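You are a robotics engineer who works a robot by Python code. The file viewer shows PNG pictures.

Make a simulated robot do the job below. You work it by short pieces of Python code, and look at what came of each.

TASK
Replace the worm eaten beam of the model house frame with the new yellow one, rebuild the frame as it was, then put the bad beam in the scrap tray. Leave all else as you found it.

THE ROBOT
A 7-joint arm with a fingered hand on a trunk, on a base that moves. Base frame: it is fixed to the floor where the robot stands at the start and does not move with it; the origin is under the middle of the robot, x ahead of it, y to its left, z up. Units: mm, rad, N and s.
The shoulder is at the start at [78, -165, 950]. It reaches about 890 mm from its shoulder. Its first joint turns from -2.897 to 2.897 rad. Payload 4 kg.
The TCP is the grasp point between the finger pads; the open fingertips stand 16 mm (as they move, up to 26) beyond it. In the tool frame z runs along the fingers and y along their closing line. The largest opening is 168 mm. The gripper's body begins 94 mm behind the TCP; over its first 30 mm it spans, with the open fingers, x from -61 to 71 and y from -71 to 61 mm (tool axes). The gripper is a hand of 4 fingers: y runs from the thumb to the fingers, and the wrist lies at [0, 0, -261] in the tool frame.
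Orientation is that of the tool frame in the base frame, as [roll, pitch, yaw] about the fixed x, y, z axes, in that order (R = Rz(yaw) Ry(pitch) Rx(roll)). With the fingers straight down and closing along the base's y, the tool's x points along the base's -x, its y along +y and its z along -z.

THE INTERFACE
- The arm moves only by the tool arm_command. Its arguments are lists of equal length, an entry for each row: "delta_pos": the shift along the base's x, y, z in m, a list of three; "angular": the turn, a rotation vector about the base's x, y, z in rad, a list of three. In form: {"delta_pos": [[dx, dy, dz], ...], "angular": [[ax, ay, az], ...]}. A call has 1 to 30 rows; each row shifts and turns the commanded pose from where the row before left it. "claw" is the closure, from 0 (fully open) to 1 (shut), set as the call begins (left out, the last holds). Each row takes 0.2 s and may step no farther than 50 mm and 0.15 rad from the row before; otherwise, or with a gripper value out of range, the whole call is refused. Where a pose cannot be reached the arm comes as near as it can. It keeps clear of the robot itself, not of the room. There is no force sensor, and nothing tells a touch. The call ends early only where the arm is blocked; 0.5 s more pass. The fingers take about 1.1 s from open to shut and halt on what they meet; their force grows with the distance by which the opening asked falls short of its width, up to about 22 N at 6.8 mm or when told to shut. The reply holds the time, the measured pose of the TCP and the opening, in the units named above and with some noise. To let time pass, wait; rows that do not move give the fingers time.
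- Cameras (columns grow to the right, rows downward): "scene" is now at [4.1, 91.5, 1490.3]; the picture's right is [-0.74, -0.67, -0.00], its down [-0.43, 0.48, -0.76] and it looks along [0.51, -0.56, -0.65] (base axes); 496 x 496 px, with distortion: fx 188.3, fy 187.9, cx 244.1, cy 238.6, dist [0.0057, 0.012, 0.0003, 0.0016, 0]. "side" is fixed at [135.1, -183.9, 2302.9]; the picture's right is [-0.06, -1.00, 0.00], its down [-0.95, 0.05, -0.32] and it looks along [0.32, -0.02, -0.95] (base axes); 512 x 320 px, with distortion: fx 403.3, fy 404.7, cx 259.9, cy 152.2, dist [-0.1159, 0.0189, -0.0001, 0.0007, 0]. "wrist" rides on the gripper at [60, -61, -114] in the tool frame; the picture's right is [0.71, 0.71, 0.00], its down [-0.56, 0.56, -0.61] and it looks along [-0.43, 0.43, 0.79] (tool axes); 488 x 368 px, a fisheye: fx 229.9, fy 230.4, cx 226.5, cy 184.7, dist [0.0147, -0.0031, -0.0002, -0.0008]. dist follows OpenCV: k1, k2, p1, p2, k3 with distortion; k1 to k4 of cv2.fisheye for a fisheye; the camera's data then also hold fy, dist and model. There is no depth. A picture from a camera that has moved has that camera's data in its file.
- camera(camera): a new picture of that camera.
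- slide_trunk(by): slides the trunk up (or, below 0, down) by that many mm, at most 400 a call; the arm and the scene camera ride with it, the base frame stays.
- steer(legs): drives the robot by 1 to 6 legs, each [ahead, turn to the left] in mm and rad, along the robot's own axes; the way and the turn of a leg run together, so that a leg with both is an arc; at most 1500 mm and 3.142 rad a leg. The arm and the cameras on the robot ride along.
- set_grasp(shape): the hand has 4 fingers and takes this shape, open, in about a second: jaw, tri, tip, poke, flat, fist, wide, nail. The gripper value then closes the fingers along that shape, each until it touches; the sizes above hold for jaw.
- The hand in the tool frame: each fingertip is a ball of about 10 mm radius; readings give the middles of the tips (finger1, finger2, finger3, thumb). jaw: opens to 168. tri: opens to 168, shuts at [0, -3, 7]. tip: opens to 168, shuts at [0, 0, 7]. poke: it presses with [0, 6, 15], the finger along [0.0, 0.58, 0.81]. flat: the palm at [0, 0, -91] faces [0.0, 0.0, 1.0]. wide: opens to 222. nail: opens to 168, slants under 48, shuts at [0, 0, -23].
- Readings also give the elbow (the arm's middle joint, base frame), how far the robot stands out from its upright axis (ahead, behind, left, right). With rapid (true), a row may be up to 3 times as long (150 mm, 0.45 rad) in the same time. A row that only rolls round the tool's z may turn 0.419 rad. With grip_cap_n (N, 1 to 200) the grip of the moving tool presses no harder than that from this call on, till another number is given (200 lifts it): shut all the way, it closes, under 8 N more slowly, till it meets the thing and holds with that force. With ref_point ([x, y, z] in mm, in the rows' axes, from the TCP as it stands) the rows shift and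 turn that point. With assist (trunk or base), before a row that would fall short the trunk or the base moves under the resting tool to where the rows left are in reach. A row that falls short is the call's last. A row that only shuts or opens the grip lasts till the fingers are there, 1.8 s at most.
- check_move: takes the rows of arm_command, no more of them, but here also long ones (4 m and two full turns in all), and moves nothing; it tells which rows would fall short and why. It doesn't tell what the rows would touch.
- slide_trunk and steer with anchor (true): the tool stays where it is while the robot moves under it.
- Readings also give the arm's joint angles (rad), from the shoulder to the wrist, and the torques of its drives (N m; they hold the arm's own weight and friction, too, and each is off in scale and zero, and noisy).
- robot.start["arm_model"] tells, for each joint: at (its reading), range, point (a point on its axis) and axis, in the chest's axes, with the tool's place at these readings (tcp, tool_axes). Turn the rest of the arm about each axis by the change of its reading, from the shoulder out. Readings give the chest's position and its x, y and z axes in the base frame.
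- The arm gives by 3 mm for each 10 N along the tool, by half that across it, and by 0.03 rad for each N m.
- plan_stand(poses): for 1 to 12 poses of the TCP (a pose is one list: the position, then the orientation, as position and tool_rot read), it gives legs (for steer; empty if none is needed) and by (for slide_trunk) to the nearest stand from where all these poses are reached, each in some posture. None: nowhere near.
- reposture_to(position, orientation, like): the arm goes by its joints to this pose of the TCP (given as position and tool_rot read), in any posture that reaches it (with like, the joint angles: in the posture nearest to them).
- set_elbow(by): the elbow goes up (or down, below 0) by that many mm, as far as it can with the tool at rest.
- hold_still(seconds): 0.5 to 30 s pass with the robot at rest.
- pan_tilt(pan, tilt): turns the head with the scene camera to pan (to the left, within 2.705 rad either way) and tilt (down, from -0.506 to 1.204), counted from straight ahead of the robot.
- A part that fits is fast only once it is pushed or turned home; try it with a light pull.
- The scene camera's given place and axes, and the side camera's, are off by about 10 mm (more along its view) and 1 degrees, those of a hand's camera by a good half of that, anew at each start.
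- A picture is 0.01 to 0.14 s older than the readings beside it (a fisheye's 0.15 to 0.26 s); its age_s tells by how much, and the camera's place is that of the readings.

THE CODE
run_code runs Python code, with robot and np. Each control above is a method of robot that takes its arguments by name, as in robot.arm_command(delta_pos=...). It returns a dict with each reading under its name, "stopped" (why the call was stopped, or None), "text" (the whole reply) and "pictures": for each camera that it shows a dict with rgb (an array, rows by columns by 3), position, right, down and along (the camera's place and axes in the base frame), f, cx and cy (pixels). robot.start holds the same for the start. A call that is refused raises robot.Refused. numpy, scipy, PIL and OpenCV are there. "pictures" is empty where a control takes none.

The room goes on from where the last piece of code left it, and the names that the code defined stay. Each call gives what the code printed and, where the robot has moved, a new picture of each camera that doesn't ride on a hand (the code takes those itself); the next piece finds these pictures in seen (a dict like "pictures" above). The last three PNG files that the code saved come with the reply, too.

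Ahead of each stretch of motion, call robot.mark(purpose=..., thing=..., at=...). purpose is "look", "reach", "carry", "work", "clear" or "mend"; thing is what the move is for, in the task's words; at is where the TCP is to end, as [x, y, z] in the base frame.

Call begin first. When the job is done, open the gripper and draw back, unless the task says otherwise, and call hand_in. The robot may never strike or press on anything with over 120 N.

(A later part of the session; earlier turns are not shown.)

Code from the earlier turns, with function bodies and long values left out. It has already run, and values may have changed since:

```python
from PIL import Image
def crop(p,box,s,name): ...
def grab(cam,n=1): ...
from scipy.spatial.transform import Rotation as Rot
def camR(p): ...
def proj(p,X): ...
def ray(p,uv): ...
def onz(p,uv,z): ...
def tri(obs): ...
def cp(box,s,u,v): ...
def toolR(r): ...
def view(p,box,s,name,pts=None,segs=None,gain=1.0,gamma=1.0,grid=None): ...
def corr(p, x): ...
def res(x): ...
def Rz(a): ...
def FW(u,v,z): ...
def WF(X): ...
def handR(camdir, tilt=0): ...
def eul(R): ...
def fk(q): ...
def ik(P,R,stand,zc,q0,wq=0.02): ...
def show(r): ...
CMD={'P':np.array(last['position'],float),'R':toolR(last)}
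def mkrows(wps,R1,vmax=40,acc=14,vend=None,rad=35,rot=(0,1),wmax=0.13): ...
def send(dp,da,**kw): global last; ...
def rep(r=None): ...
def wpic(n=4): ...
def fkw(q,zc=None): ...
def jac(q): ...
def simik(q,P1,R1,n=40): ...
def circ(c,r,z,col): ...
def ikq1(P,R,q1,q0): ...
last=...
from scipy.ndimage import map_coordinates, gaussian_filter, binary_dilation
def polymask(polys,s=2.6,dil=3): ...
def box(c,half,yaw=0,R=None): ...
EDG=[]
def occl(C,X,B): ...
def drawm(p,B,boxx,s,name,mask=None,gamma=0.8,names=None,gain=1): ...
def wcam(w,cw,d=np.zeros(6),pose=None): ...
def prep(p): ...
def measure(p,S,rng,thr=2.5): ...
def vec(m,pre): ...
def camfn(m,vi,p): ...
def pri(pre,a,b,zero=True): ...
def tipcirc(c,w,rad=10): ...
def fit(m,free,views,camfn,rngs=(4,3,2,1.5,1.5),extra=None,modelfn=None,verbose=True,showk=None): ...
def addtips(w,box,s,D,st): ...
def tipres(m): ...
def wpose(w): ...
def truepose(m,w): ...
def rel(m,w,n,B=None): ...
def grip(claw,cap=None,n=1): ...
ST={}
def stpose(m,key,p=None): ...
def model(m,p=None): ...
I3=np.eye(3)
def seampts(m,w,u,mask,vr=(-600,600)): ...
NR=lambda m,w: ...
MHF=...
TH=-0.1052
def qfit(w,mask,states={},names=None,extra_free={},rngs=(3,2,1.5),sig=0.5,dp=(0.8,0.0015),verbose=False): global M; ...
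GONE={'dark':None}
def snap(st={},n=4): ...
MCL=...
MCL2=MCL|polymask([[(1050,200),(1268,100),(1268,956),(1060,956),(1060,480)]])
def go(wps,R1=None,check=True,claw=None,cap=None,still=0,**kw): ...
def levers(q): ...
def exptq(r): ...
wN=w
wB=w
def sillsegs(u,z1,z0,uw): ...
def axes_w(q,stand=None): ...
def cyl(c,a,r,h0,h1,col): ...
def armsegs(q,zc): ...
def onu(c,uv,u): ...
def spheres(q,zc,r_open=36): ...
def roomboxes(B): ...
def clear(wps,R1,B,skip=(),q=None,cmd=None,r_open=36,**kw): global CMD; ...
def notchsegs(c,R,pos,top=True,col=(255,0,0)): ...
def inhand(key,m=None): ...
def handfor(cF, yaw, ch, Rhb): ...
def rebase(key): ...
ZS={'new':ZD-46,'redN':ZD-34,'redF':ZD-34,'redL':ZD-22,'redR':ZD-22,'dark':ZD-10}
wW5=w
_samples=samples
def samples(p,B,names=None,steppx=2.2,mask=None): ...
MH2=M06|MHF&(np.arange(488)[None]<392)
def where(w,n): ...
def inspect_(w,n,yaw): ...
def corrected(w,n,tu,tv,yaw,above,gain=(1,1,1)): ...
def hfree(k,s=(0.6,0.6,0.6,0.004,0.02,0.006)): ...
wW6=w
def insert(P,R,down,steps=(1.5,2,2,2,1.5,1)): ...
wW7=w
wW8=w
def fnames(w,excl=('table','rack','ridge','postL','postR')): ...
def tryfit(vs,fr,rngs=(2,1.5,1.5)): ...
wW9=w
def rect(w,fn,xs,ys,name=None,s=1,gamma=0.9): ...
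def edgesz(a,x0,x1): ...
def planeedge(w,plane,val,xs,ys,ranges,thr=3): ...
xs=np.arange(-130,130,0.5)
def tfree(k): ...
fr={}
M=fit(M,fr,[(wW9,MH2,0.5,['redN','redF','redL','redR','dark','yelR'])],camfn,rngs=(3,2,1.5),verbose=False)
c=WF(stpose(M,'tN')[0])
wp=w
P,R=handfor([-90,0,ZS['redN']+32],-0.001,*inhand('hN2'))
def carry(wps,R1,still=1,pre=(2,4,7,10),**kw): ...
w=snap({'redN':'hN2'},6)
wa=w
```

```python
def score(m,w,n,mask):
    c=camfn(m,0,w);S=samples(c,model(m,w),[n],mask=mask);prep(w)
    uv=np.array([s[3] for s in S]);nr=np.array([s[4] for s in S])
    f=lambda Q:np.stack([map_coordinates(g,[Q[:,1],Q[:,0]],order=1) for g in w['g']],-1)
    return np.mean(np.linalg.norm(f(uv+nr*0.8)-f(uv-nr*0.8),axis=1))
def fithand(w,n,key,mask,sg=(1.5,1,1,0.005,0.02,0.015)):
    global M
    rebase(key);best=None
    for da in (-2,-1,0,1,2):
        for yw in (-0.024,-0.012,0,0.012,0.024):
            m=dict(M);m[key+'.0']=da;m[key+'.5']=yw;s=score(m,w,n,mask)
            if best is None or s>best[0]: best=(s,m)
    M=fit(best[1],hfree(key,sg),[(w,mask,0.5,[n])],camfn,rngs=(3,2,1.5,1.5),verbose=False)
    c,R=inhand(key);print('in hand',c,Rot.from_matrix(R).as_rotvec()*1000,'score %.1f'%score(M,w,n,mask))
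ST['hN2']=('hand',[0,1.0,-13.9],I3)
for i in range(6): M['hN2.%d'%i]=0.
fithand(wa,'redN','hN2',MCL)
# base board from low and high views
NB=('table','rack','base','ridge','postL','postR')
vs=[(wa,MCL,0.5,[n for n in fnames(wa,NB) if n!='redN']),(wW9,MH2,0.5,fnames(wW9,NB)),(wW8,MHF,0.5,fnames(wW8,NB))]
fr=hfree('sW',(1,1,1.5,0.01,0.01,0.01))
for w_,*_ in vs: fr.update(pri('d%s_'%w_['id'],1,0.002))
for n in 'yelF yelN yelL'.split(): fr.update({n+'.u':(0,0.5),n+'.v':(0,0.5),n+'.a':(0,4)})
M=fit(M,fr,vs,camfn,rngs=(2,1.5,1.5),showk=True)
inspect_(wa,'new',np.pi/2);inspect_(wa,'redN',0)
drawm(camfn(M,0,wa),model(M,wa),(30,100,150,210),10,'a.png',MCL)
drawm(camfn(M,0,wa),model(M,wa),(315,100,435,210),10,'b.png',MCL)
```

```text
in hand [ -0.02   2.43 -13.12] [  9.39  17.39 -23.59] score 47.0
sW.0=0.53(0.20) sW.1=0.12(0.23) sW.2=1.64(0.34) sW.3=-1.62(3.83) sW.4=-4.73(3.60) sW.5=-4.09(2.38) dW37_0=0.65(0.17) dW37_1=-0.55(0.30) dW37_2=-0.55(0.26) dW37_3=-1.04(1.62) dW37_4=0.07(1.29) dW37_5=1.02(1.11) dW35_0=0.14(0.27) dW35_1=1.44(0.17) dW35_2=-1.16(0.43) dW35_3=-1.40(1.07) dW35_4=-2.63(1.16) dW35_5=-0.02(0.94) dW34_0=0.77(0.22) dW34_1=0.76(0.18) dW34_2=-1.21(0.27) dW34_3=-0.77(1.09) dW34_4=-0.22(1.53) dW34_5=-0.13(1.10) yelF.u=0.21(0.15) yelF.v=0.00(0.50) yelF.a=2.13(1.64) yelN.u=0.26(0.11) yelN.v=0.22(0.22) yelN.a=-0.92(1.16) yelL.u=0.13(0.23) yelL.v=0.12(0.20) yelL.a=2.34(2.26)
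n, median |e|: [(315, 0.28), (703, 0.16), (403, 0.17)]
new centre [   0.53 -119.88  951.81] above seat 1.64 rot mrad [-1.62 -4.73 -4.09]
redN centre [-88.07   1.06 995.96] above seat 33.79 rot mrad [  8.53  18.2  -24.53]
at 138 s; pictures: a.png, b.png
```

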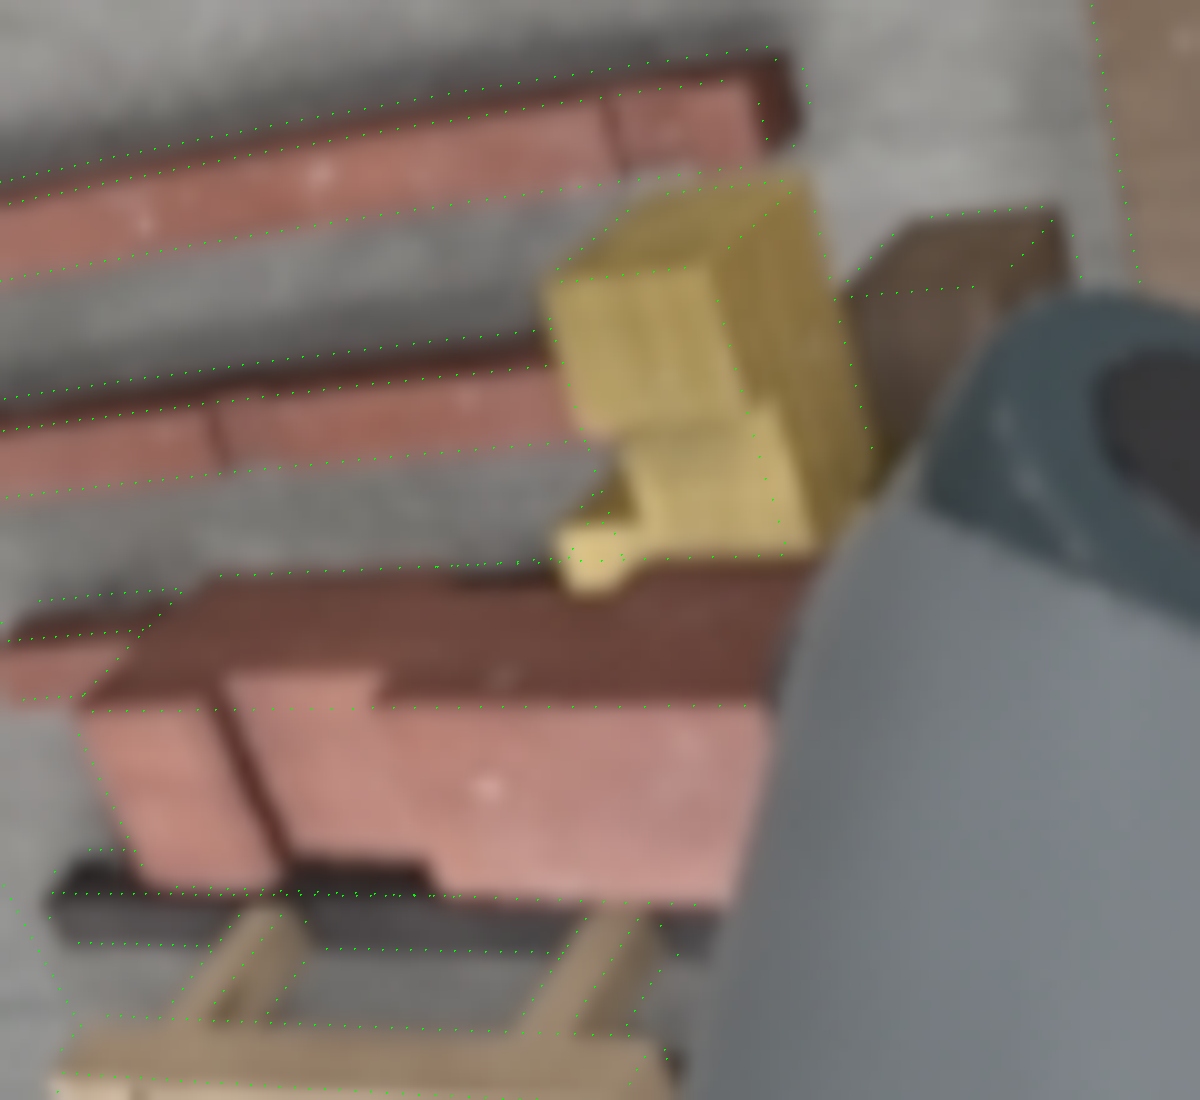

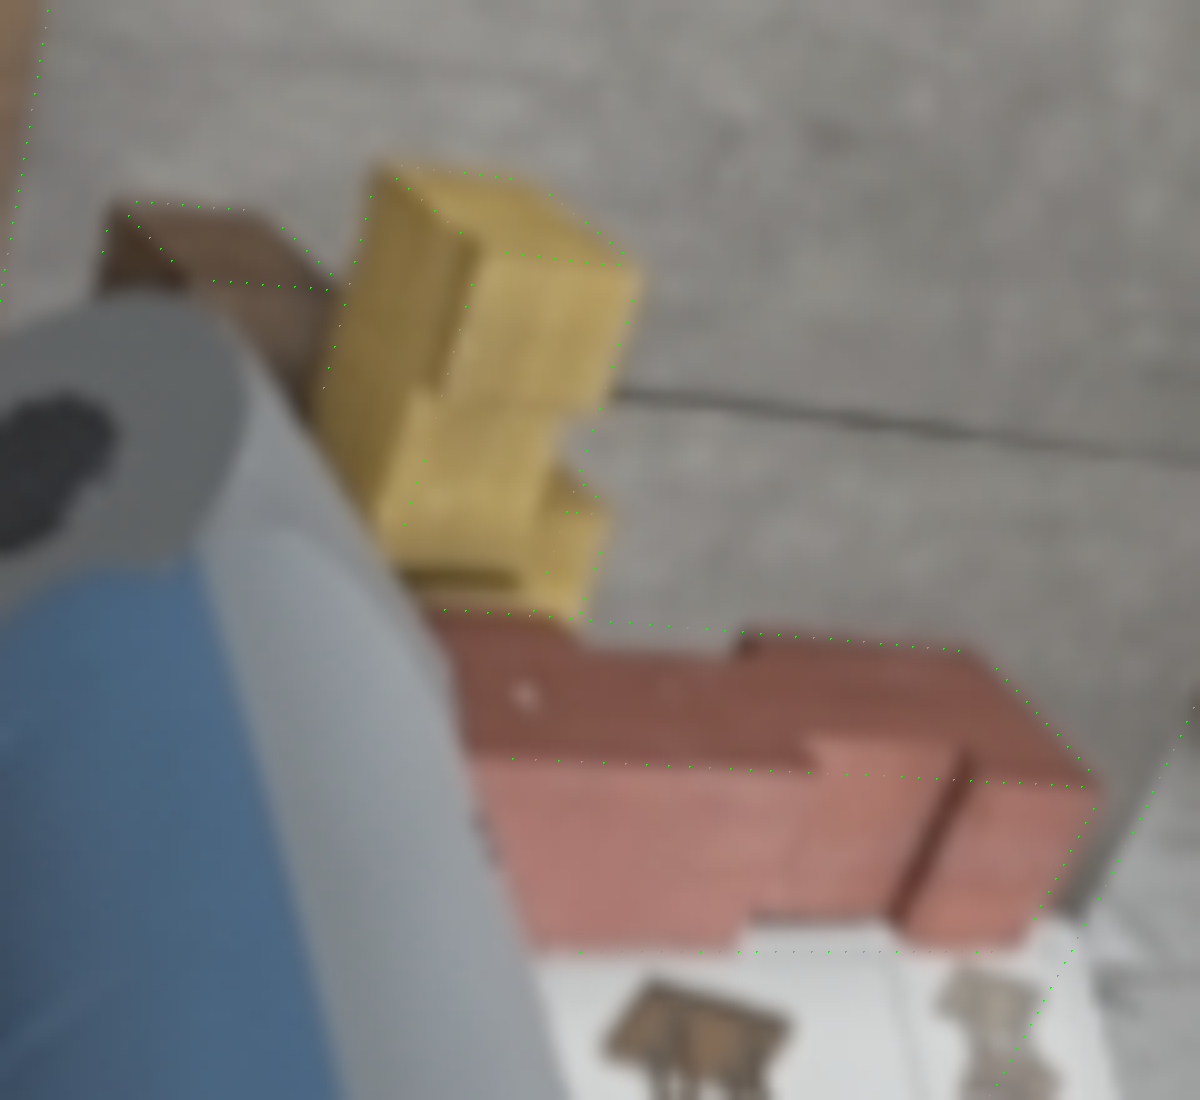

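```python
NOTCH={'yelF':([120],[105]),'yelN':([120],[105]),'new':([90],[75]),'yelL':([90],[75]),'yelR':([90],[75]),'redF':([135],[120]),'redN':([135],[120]),'redL':([0],[90]),'redR':([0],[90]),'dark':([],[135]),'brnF':([105],[]),'brnN':([105],[]),'brnL':([75],[60]),'brnR':([75],[60])}
def samples(p,B,names=None,steppx=2.2,mask=None):
    S=_samples(p,B,names,steppx,mask);out=[]
    for s in S:
        n,ei,loc=s[:3]
        if n=='base' and loc[2]<0.99: continue
        if n in NOTCH:
            hf=B[n][1];ax=int(np.argmax(hf))
            if EDG[ei][2]==ax:
                a=abs(loc[ax]*hf[ax])
                if any(abs(a-t)<13 for t in NOTCH[n][0 if loc[2]>0 else 1]): continue
        out.append(s)
    return out
fithand(wa,'redN','hN2',MCL)
vs=[(wa,MCL,0.5,[n for n in fnames(wa,NB) if n!='redN']),(wW9,MH2,0.5,fnames(wW9,NB)),(wW8,MHF,0.5,fnames(wW8,NB)),(wW7,MCL2,0.5,fnames(wW7,NB)),(wW6,MCL2,0.5,[n for n in fnames(wW6,NB) if n!='new']),(wW5,MCL2,0.5,[n for n in fnames(wW5,NB) if n!='new'])]
wW7['st']['new']='sW'
fr=hfree('sW',(1,1,1.5,0.01,0.01,0.01))
for w_,*_ in vs: fr.update(pri('d%s_'%w_['id'],1,0.002))
for n in 'yelF yelN yelL'.split(): fr.update({n+'.u':(0,0.5),n+'.v':(0,0.5),n+'.a':(0,4),n+'.z':(0,0.3)})
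fr.update({'L4':(290,1),'w':(18,0.5),'h':(20,0.5)})
Mt=fit(M,fr,vs,camfn,rngs=(2,1.5,1.5),showk=False)
xs=np.arange(-130,130,0.5)
print(WF(camfn(M,0,wa)['position']))
planeedge(wa,'z',960.2,xs,np.arange(-150,-90,0.1),[(-112,-104)],thr=3)
planeedge(wa,'z',960.2,xs,np.arange(150,90,-0.1),[(-112,-104)],thr=3)
```

```text
in hand [ -0.17   2.59 -12.92] [ 10.34  20.65 -23.12] score 55.3
sW.0=0.41(0.16) sW.1=0.26(0.16) sW.2=0.89(0.23) sW.3=2.14(3.57) sW.4=-0.86(1.90) sW.5=0.08(1.50) yelF.u=-0.19(0.18) yelF.v=0.14(0.22) yelF.a=-1.29(1.21) yelF.z=0.27(0.20) yelN.u=0.22(0.09) yelN.v=0.05(0.21) yelN.a=-0.50(0.96) yelN.z=0.10(0.17) yelL.u=0.14(0.23) yelL.v=0.01(0.31) yelL.a=0.93(2.30) yelL.z=-0.01(0.17) L4=289.50(0.37) w=18.17(0.07) h=20.55(0.08)
n, median |e|: [(302, 0.22), (650, 0.18), (384, 0.18), (376, 0.26), (283, 0.22), (382, 0.2)]
[-177.4    -4.95 1125.4 ]
   -112 -104 [(-129.5, 18), (-119.0, 3), (-111.2, 13), (-99.0, 11)]
   -112 -104 [(129.4, 8), (110.9, 17), (108.5, 4), (97.8, 6)]
at 138 s; pictures: none, as the robot has not moved
```

```python
def toptex(w,n,al=np.arange(-42,42,0.2),la=np.arange(-3,7.5,0.25)):
    c,hf,R=model(M,w)[n]
    if hf[0]>hf[1]: R=R@Rz(np.pi/2)
    A,L=np.meshgrid(al,la);P=c+np.c_[L.ravel(),A.ravel(),10+0*A.ravel()]@R.T;uv=proj(camfn(M,0,w),P)
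    g=map_coordinates(w['rgbf'].mean(2),[uv[:,1],uv[:,0]],order=3).reshape(A.shape)
    return gaussian_filter(g,1)-gaussian_filter(g,(6,12))
def alongshift(wr,w,n):
    a,b=toptex(wr,n),toptex(w,n);sh=np.arange(-25,26);cc=np.array([np.corrcoef(a[:,30:-30].ravel(),np.roll(b,-s,1)[:,30:-30].ravel())[0,1] for s in sh]);j=cc.argmax()
    d=0.5*(cc[j-1]-cc[j+1])/(cc[j-1]-2*cc[j]+cc[j+1]) if 0<j<50 else 0
    return (sh[j]+d)*0.2,cc[j]
def fithand2(w,n,key,mask,wr,search=True):
    global M
    if search: fithand(w,n,key,mask)
    for it in range(2):
        d,cc=alongshift(wr,w,n);M[key+'.1']=M.get(key+'.1',0)+d;rebase(key)
        M=fit(M,hfree(key,(1.5,0.03,1,0.008,0.02,0.015)),[(w,mask,0.5,[n])],camfn,rngs=(2.5,1.5,1.5),verbose=False)
    c,R=inhand(key);print('texture shift %.2f cc %.2f'%(d,cc),'in hand',c,Rot.from_matrix(R).as_rotvec()*1000)
M.update({k:Mt[k] for k in Mt if k.startswith(('sW','yel','dW'))});M['L4']=289.5
print(alongshift(wN,wp,'redN'))
fithand2(wa,'redN','hN2',MCL,wp,False)
inspect_(wa,'redN',0)
for n,s in (('new',1),('yelL',-1)):
    c,R=where(wa,n);print(n,c,(c+R@[0,90,0]) if n=='new' else c+R@[-90,0,0])
drawm(camfn(M,0,wa),model(M,wa),(30,120,440,210),3.1,'a.png',MCL)
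```

```text
(np.float64(0.06773436709462576), np.float64(0.9583350984416398))
texture shift 0.07 cc 0.87 in hand [ -0.18   0.72 -12.99] [ 19.15  22.43 -17.12]
redN centre [-88.33  -0.77 996.04] above seat 33.87 rot mrad [ 18.77  23.84 -18.21]
new [   0.41 -119.74  951.05] [ -89.59 -119.75  950.97]
yelL [  0.12 120.   950.16] [-89.88 119.91 950.16]
at 138 s; pictures: a.png
```

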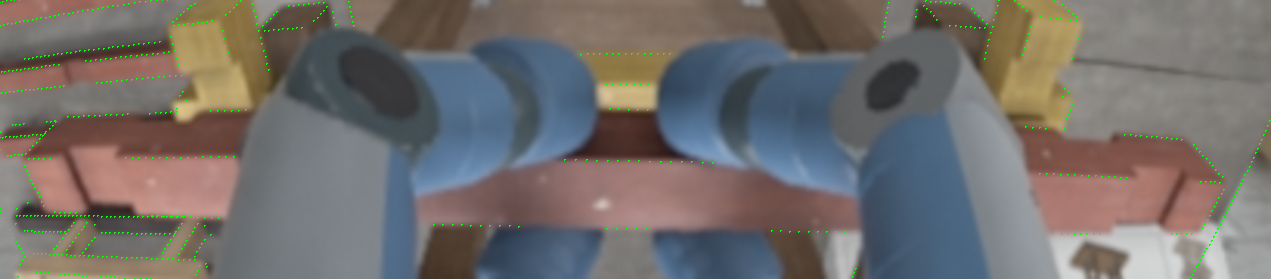

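```python
P,R=corrected(wa,'redN',-89.75,0.1,-0.001,13,gain=(0.9,0.4,1))
go([P],R,vmax=8,acc=6,vend=4,rot=(0,0.6),still=2)
w=snap({'redN':'hN2'},6);wb=w
def locate(w,n,key,mask,wr,yaw=0,search=False):
    qfit(w,mask,names=[k for k in fnames(w,('table','rack','ridge','postL','postR')) if k!=n],rngs=(2.5,1.5,1.5),dp=(1,0.002))
    fithand2(w,n,key,mask,wr,search);return inspect_(w,n,yaw)
locate(w,'redN','hN2',MCL,wp)
drawm(camfn(M,0,w),model(M,w),(30,110,440,220),3.1,'a.png',MCL)
view(w,(30,110,440,220),3.1,'b.png',gamma=0.8)
```

```text
7 rows
t 140.3 meas(F) [-89.07  -0.25 987.6 ] cmd(F) [-89.84   0.37 987.19] rot err mrad(F) [ 0.98  1.35 -4.25] open 28.4 stop None
  q [0.927, -1.852, -0.103, 2.187, 0.033, 1.065, 0.11] trunk [-577.0, 13.0] tips [[21.9, 1.0, 5.8], [-0.6, 23.0, 6.5], [-21.5, -0.6, 5.6], [0.7, -22.6, 5.4]]
  tq [-0.16, 0.05, -7.26, -6.16, 0.04, 0.03, -0.02]
W38 true-cmd (F) [ 0.96 -0.76 -0.8 ] [ 2.56 -0.23 -3.23]
texture shift -0.12 cc 0.88 in hand [ -0.37   0.73 -13.15] [  5.4   32.8  -15.56]
redN centre [-89.13   0.15 973.22] above seat 11.06 rot mrad [-9.09 22.95 -2.8 ]
at 140 s; pictures: scene, side, a.png, b.png
```

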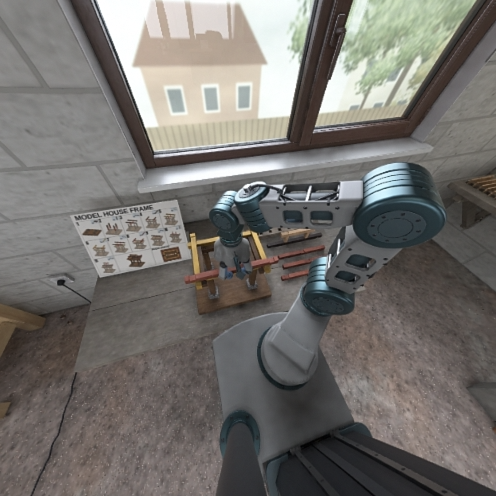

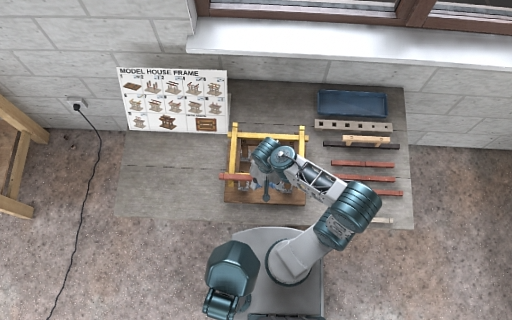

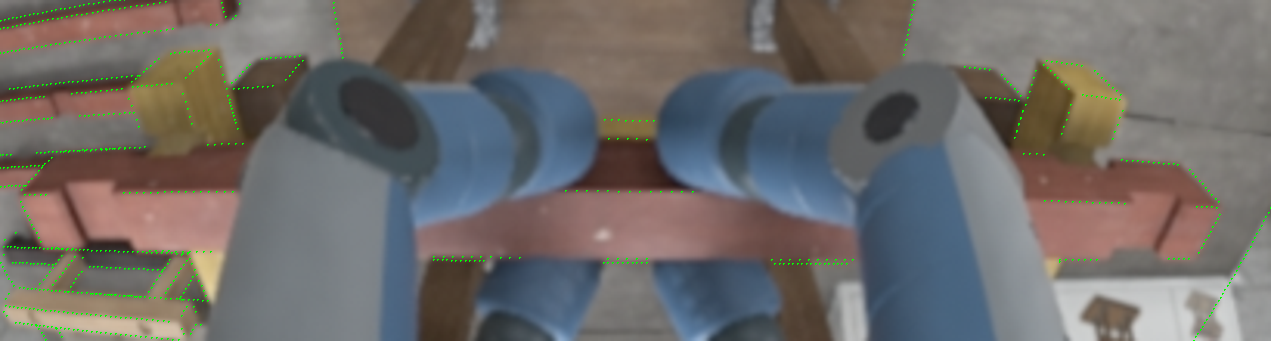

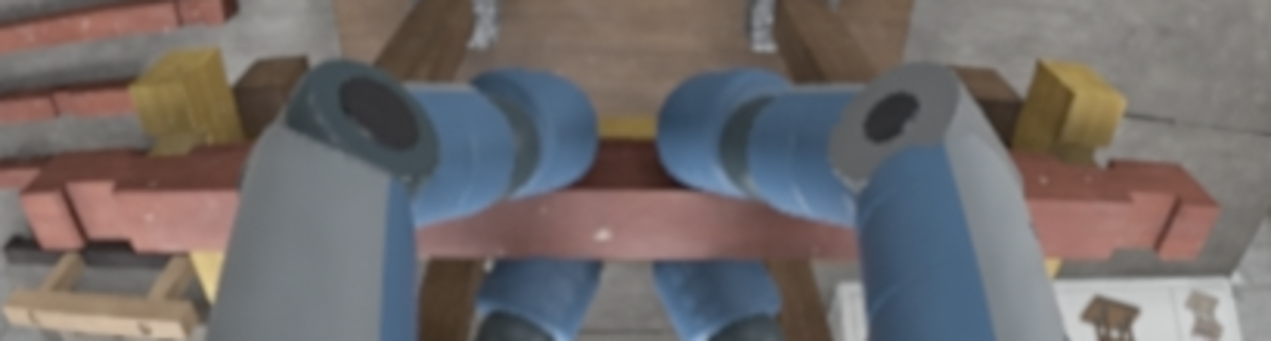

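```python
P,R=corrected(wb,'redN',-89.7,0.1,-0.001,10.5,gain=(0.6,0,1))
insert(P,R,12.5)
w=snap({'redN':'hN2'},6);wc=w
locate(w,'redN','hN2',MCL,wp,search=True)
drawm(camfn(M,0,w),model(M,w),(30,110,440,220),3.1,'a.png',MCL)
view(w,(30,110,440,220),3.1,'b.png',gamma=0.8)
```

```text
t 142.4 meas(F) [-89.59  -1.01 976.2 ] cmd(F) [-90.41   0.24 974.13] rot err mrad(F) [-4.47  1.36 -6.06] open 28.7 stop None
  q [0.927, -1.854, -0.086, 2.213, 0.03, 1.021, 0.115] trunk [-577.0, 13.0] tips [[21.9, 1.0, 5.8], [-0.6, 22.8, 4.0], [-21.5, -0.6, 5.6], [0.3, -22.1, 6.0]]
  tq [-0.57, -0.26, -5.98, -5.29, 0.01, 0.07, -0.02] free (np.float64(-7.31), np.float64(-5.82))
W39 true-cmd (F) [ 0.67 -1.17  1.  ] [-0.83  0.13 -2.7 ]
in hand [ -0.23   1.34 -12.86] [  9.91  29.11 -17.31] score 45.6
texture shift 0.03 cc 0.90 in hand [ -0.3    0.75 -12.78] [ 13.47  28.95 -14.89]
redN centre [-89.93  -0.34 962.34] above seat 0.18 rot mrad [ 1.03 19.51  0.27]
at 142 s; pictures: scene, side, a.png, b.png
```

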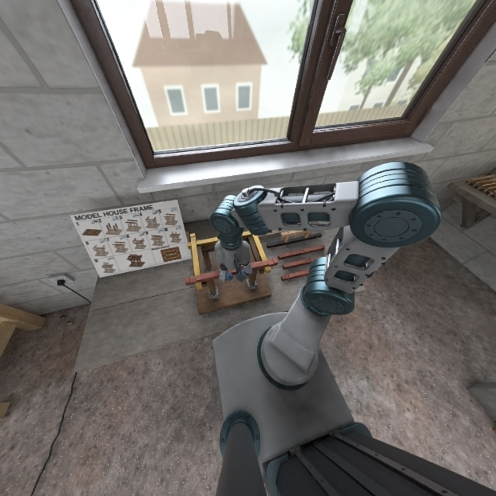

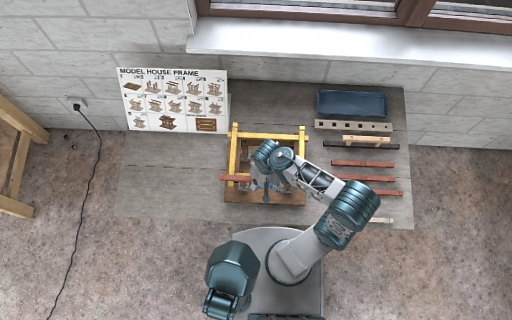

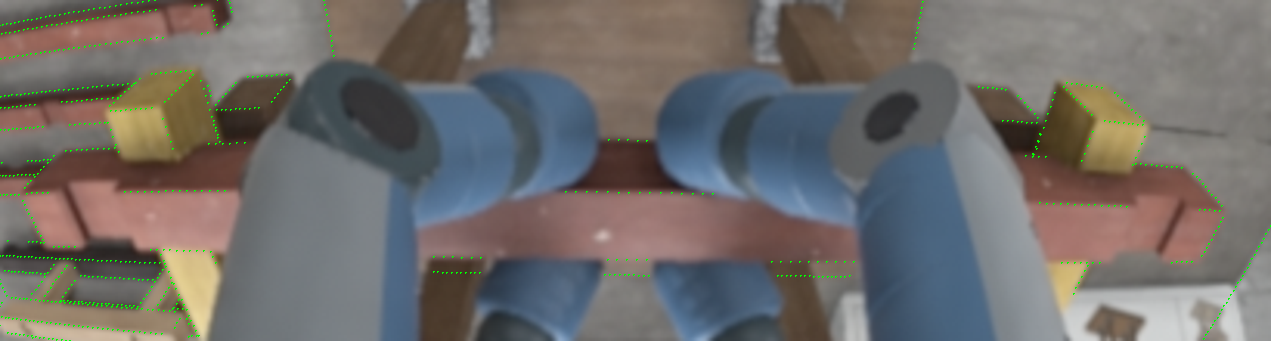

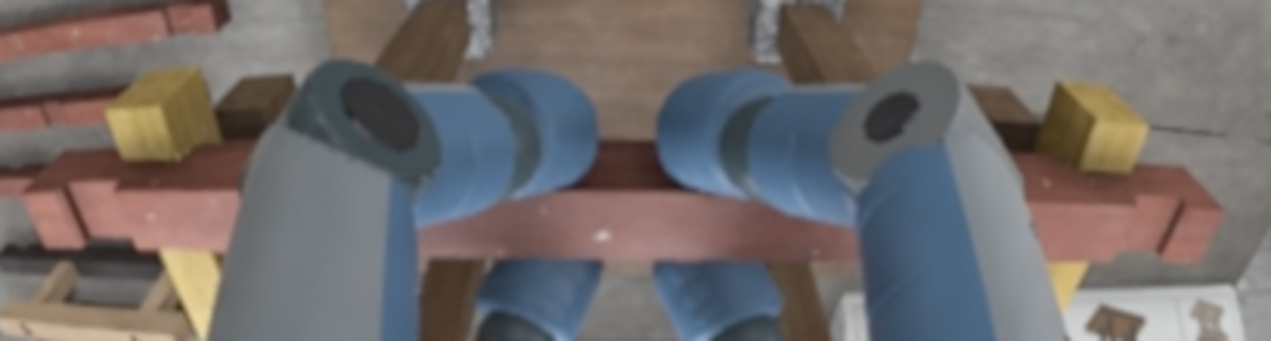

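```python
robot.mark(purpose="clear",thing="near long red beam",at=[float(a) for a in FW(-90,0,1020)])
grip(0.64)
ST['sN']=('F',[-90,0,ZS['redN']],I3);GONE['redN']='sN'
w=snap({},6);wd=w
def seatcheck(w,n,key,mask,yaw):
    global M
    qfit(w,mask,names=[k for k in fnames(w,('table','rack','ridge','postL','postR')) if k!=n],rngs=(2.5,1.5,1.5),dp=(1,0.002))
    s=(1,0.7,2,0.005,0.003,0.008) if abs(yaw)<1 else (0.7,1,2,0.003,0.005,0.008)
    M=fit(M,hfree(key,s),[(w,mask,0.5,[n])],camfn,rngs=(2.5,1.5,1.5),verbose=False);return inspect_(w,n,yaw)
seatcheck(w,'redN','sN',MH2,0)
im=Image.new('RGB',(1271,682));im.paste(view(wN,(30,110,440,220),3.1,None,gamma=0.8),(0,0));im.paste(view(w,(30,110,440,220),3.1,None,gamma=0.8),(0,341));im.save('a.png')
```

```text
t 143.6 meas(F) [-89.73  -0.63 974.2 ] cmd(F) [-90.41   0.24 974.13] rot err mrad(F) [-4.47  1.36 -6.06] open 62.9 stop None
  q [0.927, -1.854, -0.082, 2.217, 0.03, 1.016, 0.115] trunk [-577.0, 13.0] tips [[40.2, 0.0, 5.5], [-0.8, 39.7, 6.1], [-39.9, 0.1, 6.0], [-0.1, -39.9, 5.6]]
W40 true-cmd (F) [ 0.65 -0.98 -1.14] [-1.86 -0.07 -3.73]
redN centre [-89.56   0.15 962.05] above seat -0.11 rot mrad [-0.08  1.83 -0.84]
at 144 s; pictures: scene, side, a.png
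```

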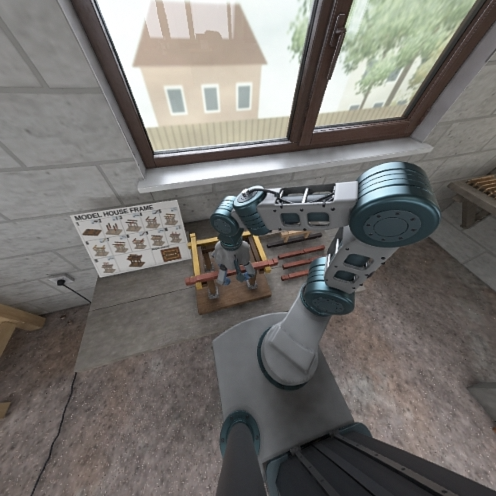

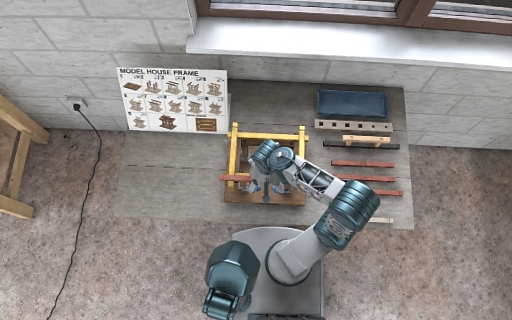

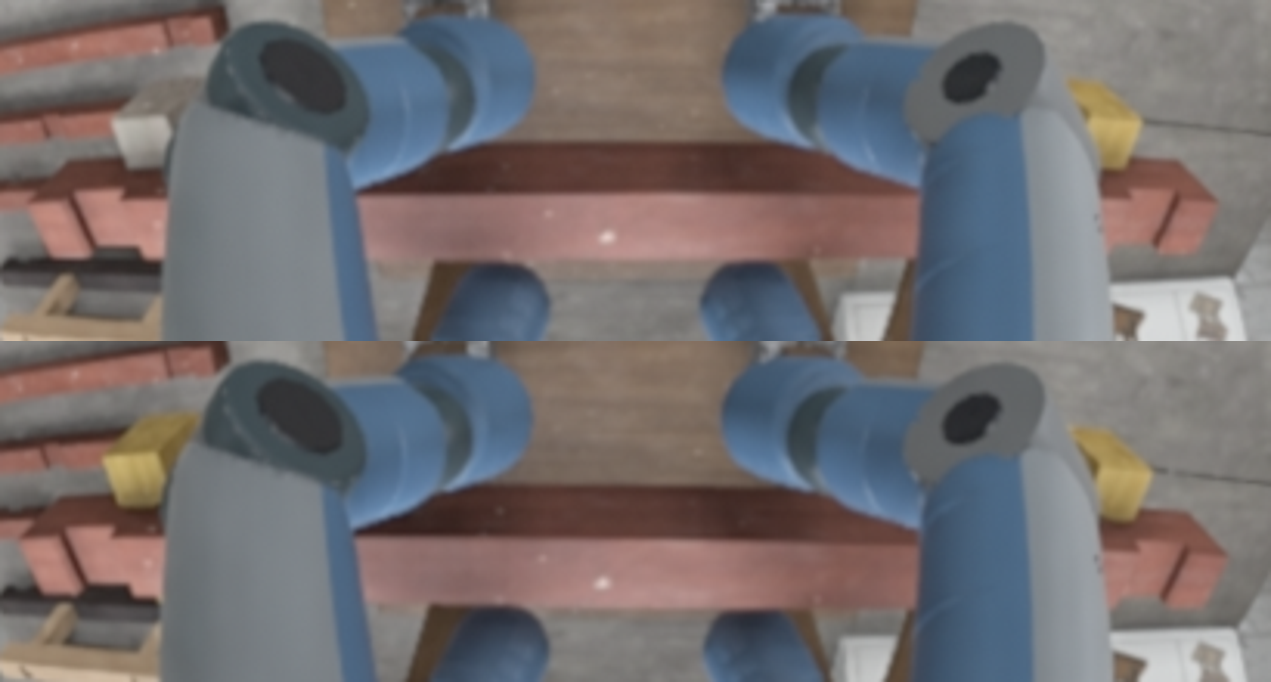

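```python
def fetch(n,key,thing,via,dz=741.0,du=-1.2):
    c,Rb=stpose(M,key);c=WF(c);yw=Rot.from_matrix(Rz(-TH)@Rb).as_rotvec()[2]
    robot.mark(purpose="reach",thing=thing,at=[float(a) for a in FW(c[0],c[1],dz)])
    return c,yw
c,yw=fetch('redF','tF','far long red beam',None);print(c,yw)
go([FW(-90,0,1030),FW(-70,-300,1030),FW(c[0]-1,c[1],850),FW(c[0]-1,c[1],741)],Rz(yw*0.7)@handR(180),vmax=47,acc=16,vend=5,rad=60,rot=(0.15,0.7),still=1)
w=snap({},4);wp=w
qfit(w,MH2,extra_free=tfree('tF'),names=['redF'],rngs=(3,2,1.5),verbose=True,dp=(0.5,0.001))
print(rel(M,w,'redF',model(M,w)))
drawm(camfn(M,0,w),model(M,w),(0,60,488,320),2.6,'a.png',MH2)
```

```text
[ -58.17 -394.61  726.33] -0.008165075279316479
21 rows
t 148.0 meas(F) [ -59.51 -395.43  739.2 ] cmd(F) [ -59.17 -394.61  741.  ] rot err mrad(F) [-0.42  0.42 -2.28] open 62.3 stop None
  q [1.541, -1.077, 0.744, 2.087, 0.002, 0.311, -1.23] trunk [-577.0, 13.0] tips [[40.2, 0.0, 5.5], [-0.8, 39.7, 6.1], [-39.9, 0.1, 6.0], [-0.1, -39.9, 5.6]]
  tq [-0.18, 0.0, -13.74, -2.72, 0.03, 0.01, -0.05]
dW41_0=-0.07(0.49) dW41_1=0.08(0.49) dW41_2=1.12(0.28) dW41_3=0.03(0.99) dW41_4=-0.28(0.99) dW41_5=0.06(1.00) tF.0=1.31(0.50) tF.1=-1.08(0.59) tF.2=-0.40(0.26) tF.3=-0.06(0.99) tF.4=1.09(1.91) tF.5=-5.89(1.52)
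n, median |e|: [(191, 0.17)]
W41 true-cmd (F) [ 0.34 -0.35  0.42] [-0.61  0.89 -1.05]
(array([  1.16,  -1.4 , -15.52]), array([0.55, 0.21, 0.88]))
at 148 s; pictures: scene, side, a.png
```

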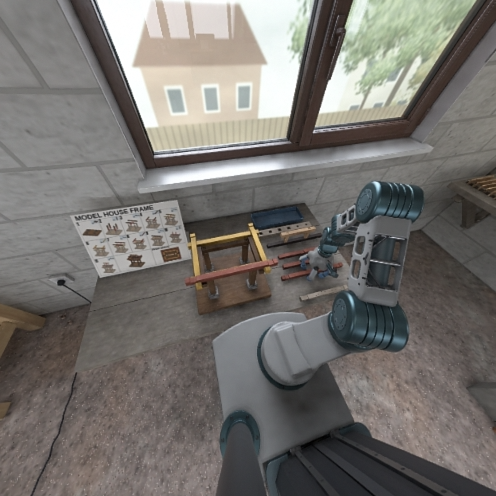

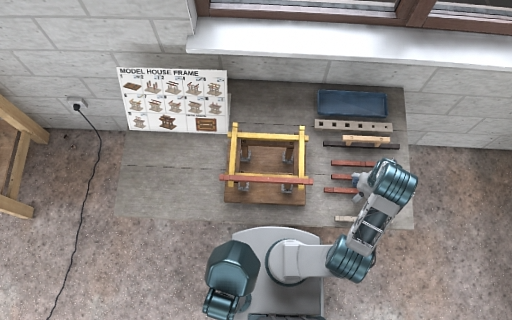

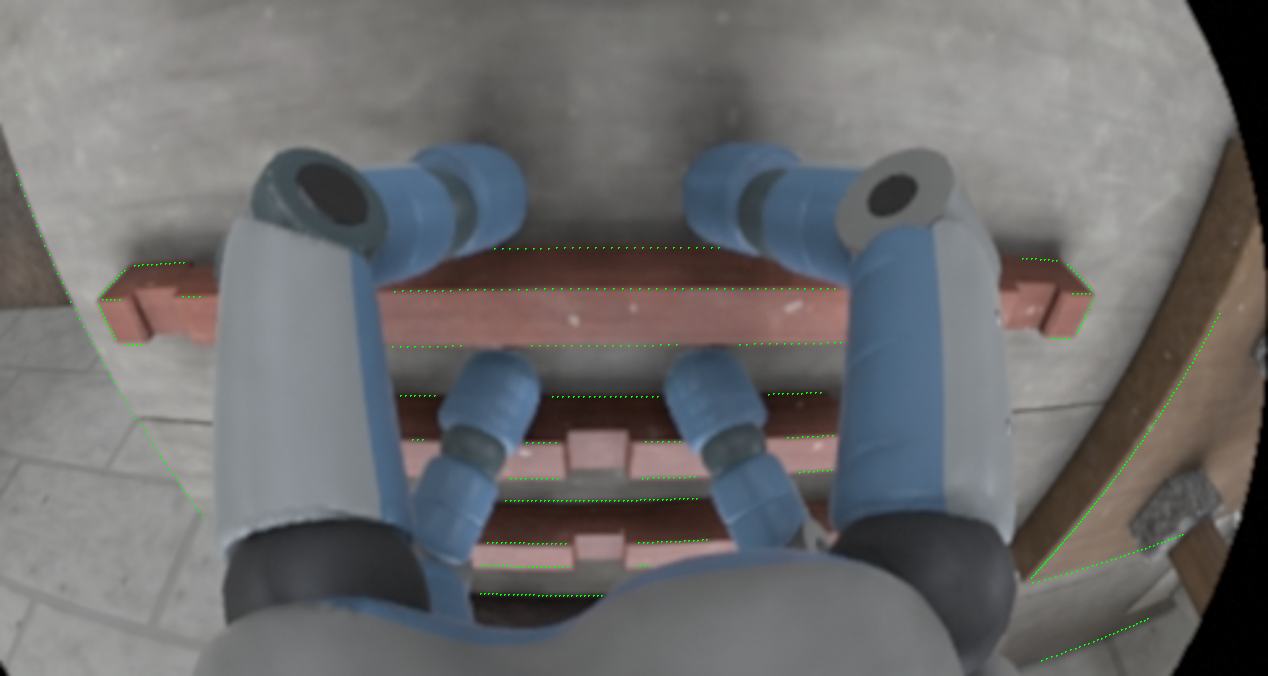

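```python
grip(1.0,9);assert 20<last['opening']<36
robot.mark(purpose="carry",thing="far long red beam",at=[float(a) for a in FW(90,0,976)])
ST['hF2']=('hand',[0,-1.4,-13.7],I3)
w=snap({'redF':'hF2'},3);fithand2(w,'redF','hF2',MCL,wp,True)
ch,Rhb=inhand('hF2');e=Rot.from_matrix(Rhb).as_rotvec();Rhb=Rot.from_rotvec([0,0,e[2]]).as_matrix()
P,R=handfor([90.2,0,ZS['redF']+20],-0.002,ch,Rhb);print(WF(P))
carry([FW(-59,-394.6,860),FW(-30,-394,1025),FW(90,-40,1025),P],R,vmax=46,acc=20,vend=5,rad=60,still=2)
GONE['redF']=None
w=snap({'redF':'hF2'},6);wa=w
locate(w,'redF','hF2',MCL,wp,search=True)
drawm(camfn(M,0,w),model(M,w),(0,0,488,368),2.6,'a.png',MCL)
```

```text
t 149.9 meas(F) [ -59.83 -395.27  739.5 ] cmd(F) [ -59.17 -394.61  741.  ] rot err mrad(F) [-1.82  1.85 -2.28] open 31.0 stop None
  q [1.541, -1.079, 0.744, 2.089, 0.002, 0.312, -1.23] trunk [-577.0, 13.0] tips [[20.6, -0.3, 6.4], [-0.2, 28.7, 5.5], [-24.8, -0.2, 5.9], [0.2, -22.2, 6.0]]
in hand [  0.99  -0.97 -13.75] [ 0.93 21.87 -3.2 ] score 36.5
texture shift 0.00 cc 0.94 in hand [  0.96  -1.03 -13.76] [ 1.3  25.67 -2.94]
[ 89.24   1.03 995.92]
26 rows
t 155.7 meas(F) [ 89.93   0.65 996.7 ] cmd(F) [ 89.24   1.03 995.92] rot err mrad(F) [ 0.42 -3.25 -1.93] open 30.5 stop None
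  q [0.731, -1.264, 0.257, 1.717, -0.002, 1.166, -0.239] trunk [-577.0, 13.0] tips [[20.3, 0.3, 5.2], [0.0, 25.9, 4.9], [-22.9, 0.1, 5.7], [-0.1, -20.5, 4.2]]
  tq [0.0, -0.01, -12.27, -6.43, -0.04, 0.01, -0.05] expected (np.float64(-12.24), np.float64(-6.16))
W43 true-cmd (F) [ 1.74  0.07 -0.02] [ 3.15 -3.96 -1.01]
in hand [  1.49  -0.71 -12.92] [ -0.28  19.68 -30.32] score 63.5
texture shift -0.05 cc 0.82 in hand [  1.46   0.36 -12.8 ] [ -5.95  18.41 -34.2 ]
redF centre [ 92.5    1.49 983.11] above seat 20.95 rot mrad [ -2.74  14.51 -34.25]
at 156 s; pictures: scene, side, a.png
```

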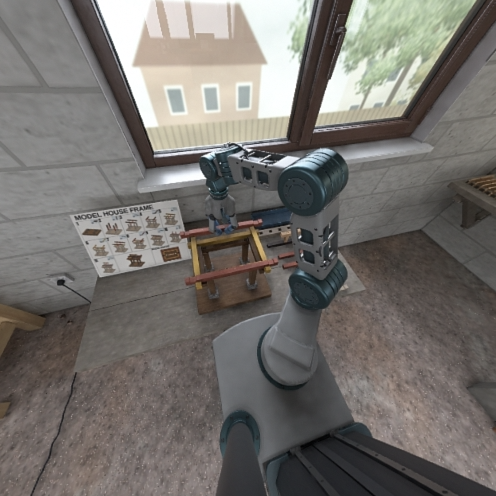

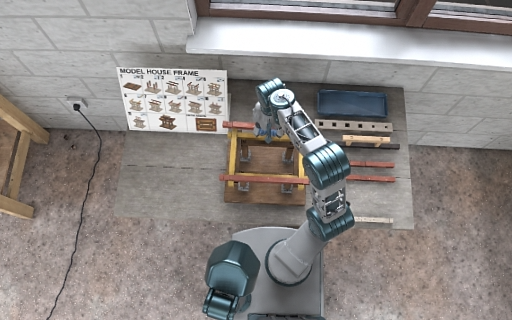

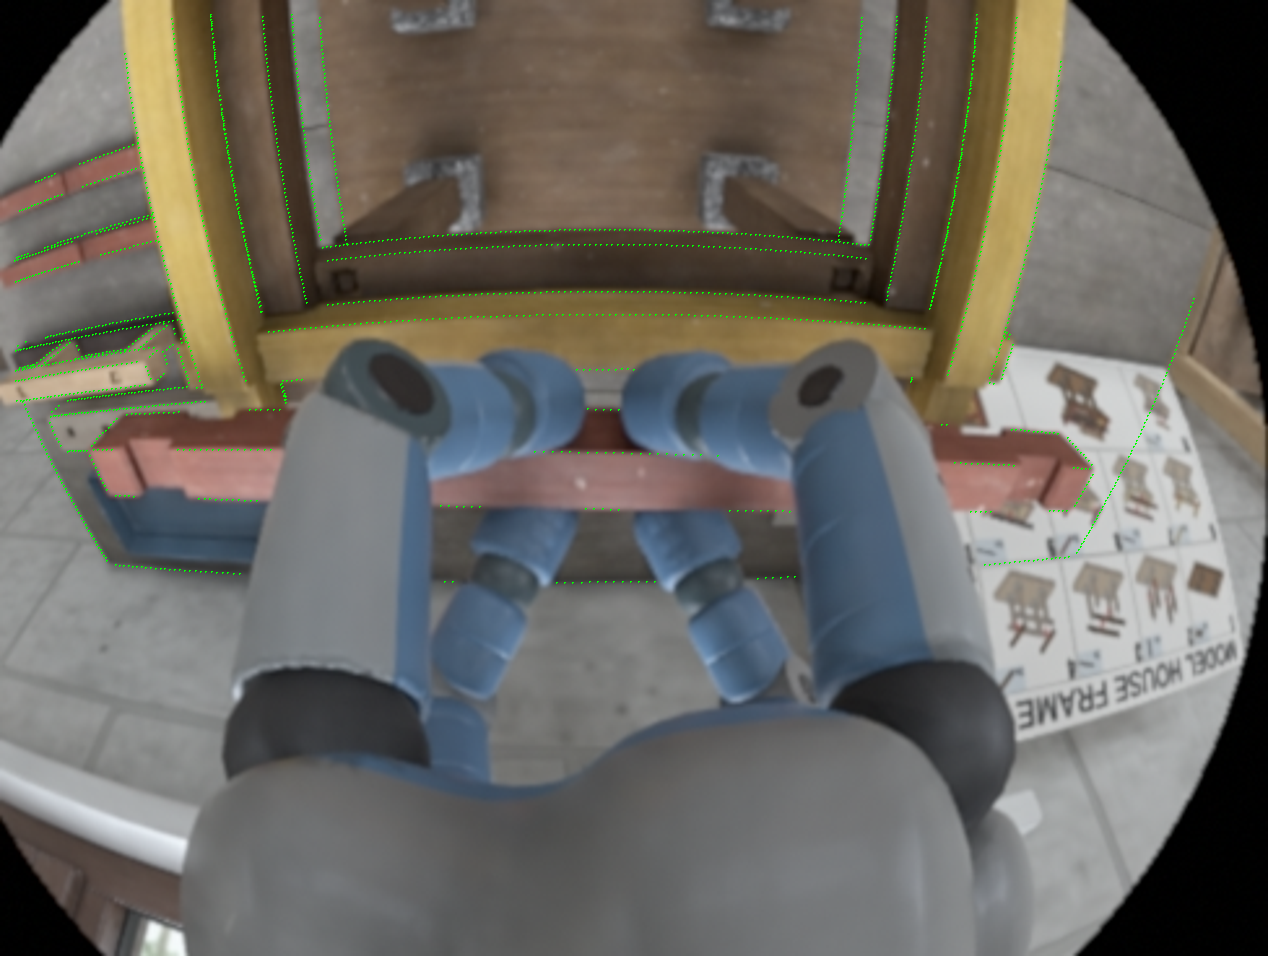

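```python
vs=[(wa,MCL,0.5,[n for n in fnames(wa,NB) if n!='redF']),(wd,MH2,0.5,fnames(wd,NB))]
fr=hfree('sW',(0.5,0.7,1.0,0.003,0.005,0.005))
for w_,*_ in vs: fr.update(pri('d%s_'%w_['id'],1,0.002))
for n in 'yelL'.split(): fr.update({n+'.u':(0,0.5),n+'.v':(0,0.5),n+'.a':(0,4)})
M=fit(M,fr,vs,camfn,rngs=(2,1.5,1.5))
for n in ('new','yelL'):
    c,R=where(wa,n);print(n,(c+R@[0,-90,0]) if n=='new' else c+R@[90,0,0])
inspect_(wa,'redF',0)
P,R=corrected(wa,'redF',90.3,0.1,0.0,12,gain=(0.7,0,1))
go([P],R,vmax=4,acc=3,vend=3,rot=(0,0.7),still=2)
w=snap({'redF':'hF2'},6);wb=w
locate(w,'redF','hF2',MCL,wp,search=True)
drawm(camfn(M,0,w),model(M,w),(30,110,440,220),3.1,'a.png',MCL)
```

```text
sW.0=0.17(0.29) sW.1=1.13(0.36) sW.2=0.59(0.47) sW.3=-0.30(2.71) sW.4=-0.41(3.51) sW.5=-1.61(2.83) yelL.u=0.30(0.21) yelL.v=-0.31(0.09) yelL.a=-1.55(1.69)
n, median |e|: [(853, 0.19), (452, 0.34)]
new [  90.17 -119.02  950.79]
yelL [ 90.28 119.55 950.16]
redF centre [ 92.83   2.04 982.19] above seat 20.02 rot mrad [ -4.56  15.42 -34.14]
6 rows
t 157.4 meas(F) [ 88.49  -0.91 988.6 ] cmd(F) [ 86.75  -1.08 987.9 ] rot err mrad(F) [-0.66  0.32 -5.07] open 30.5 stop None
  q [0.744, -1.274, 0.26, 1.742, -0.002, 1.14, -0.271] trunk [-577.0, 13.0] tips [[20.3, 0.3, 5.2], [0.0, 25.9, 4.9], [-22.9, 0.1, 5.7], [-0.1, -20.5, 4.2]]
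  tq [-0.18, -0.13, -12.18, -6.42, 0.01, 0.01, -0.03]
W44 true-cmd (F) [ 2.41 -0.28 -0.67] [ 0.46 -1.26 -3.78]
in hand [  1.19   0.51 -12.65] [ -9.9   24.97 -33.9 ] score 62.4
texture shift 0.00 cc 0.84 in hand [  1.2    0.36 -12.67] [ -9.63  25.89 -33.77]
redF centre [ 90.37  -0.91 974.56] above seat 12.40 rot mrad [-6.38 24.52 -2.44]
at 157 s; pictures: scene, side, a.png
```

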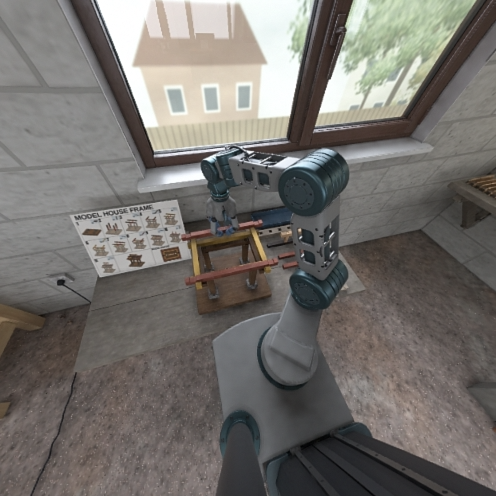

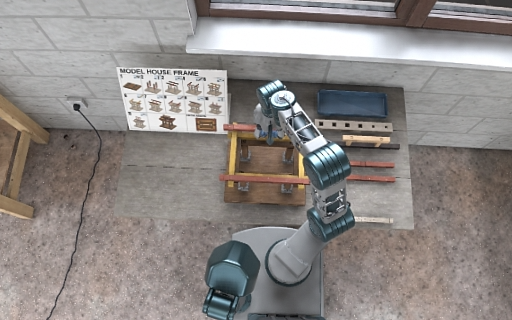

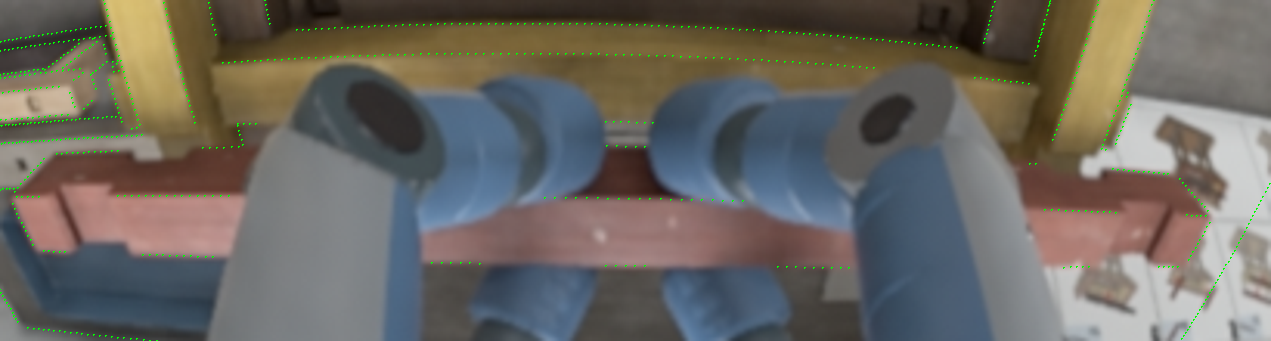

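```python
P,R=corrected(wb,'redF',90.25,0.2,-0.0003,11,gain=(0.6,0,1))
insert(P,R,13.0)
w=snap({'redF':'hF2'},6);wc=w
locate(w,'redF','hF2',MCL,wp,search=True)
drawm(camfn(M,0,w),model(M,w),(30,110,440,220),3.1,'a.png',MCL)
view(w,(30,110,440,220),3.1,'b.png',gamma=0.8)
```

```text
t 159.6 meas(F) [ 87.93   0.54 975.2 ] cmd(F) [ 86.64  -0.02 973.5 ] rot err mrad(F) [-2.97 -2.46  0.78] open 31.2 stop None
  q [0.747, -1.281, 0.276, 1.768, -0.003, 1.094, -0.274] trunk [-577.0, 13.0] tips [[20.3, 0.3, 5.2], [0.0, 25.9, 4.9], [-23.1, 0.3, 5.1], [0.7, -20.0, 5.1]]
  tq [-0.21, -0.06, -9.98, -4.61, 0.03, 0.34, -0.1] free (np.float64(-12.34), np.float64(-6.02))
W45 true-cmd (F) [ 2.07 -0.17  0.74] [-1.45 -2.31  0.62]
in hand [  1.4    0.81 -12.32] [ -7.17  18.19 -37.03] score 56.1
texture shift 0.02 cc 0.87 in hand [  1.4    0.47 -12.31] [ -5.52  17.5  -35.88]
redF centre [ 90.11   0.4  961.93] above seat -0.23 rot mrad [-0.28 15.14  2.  ]
at 160 s; pictures: scene, side, a.png, b.png
```

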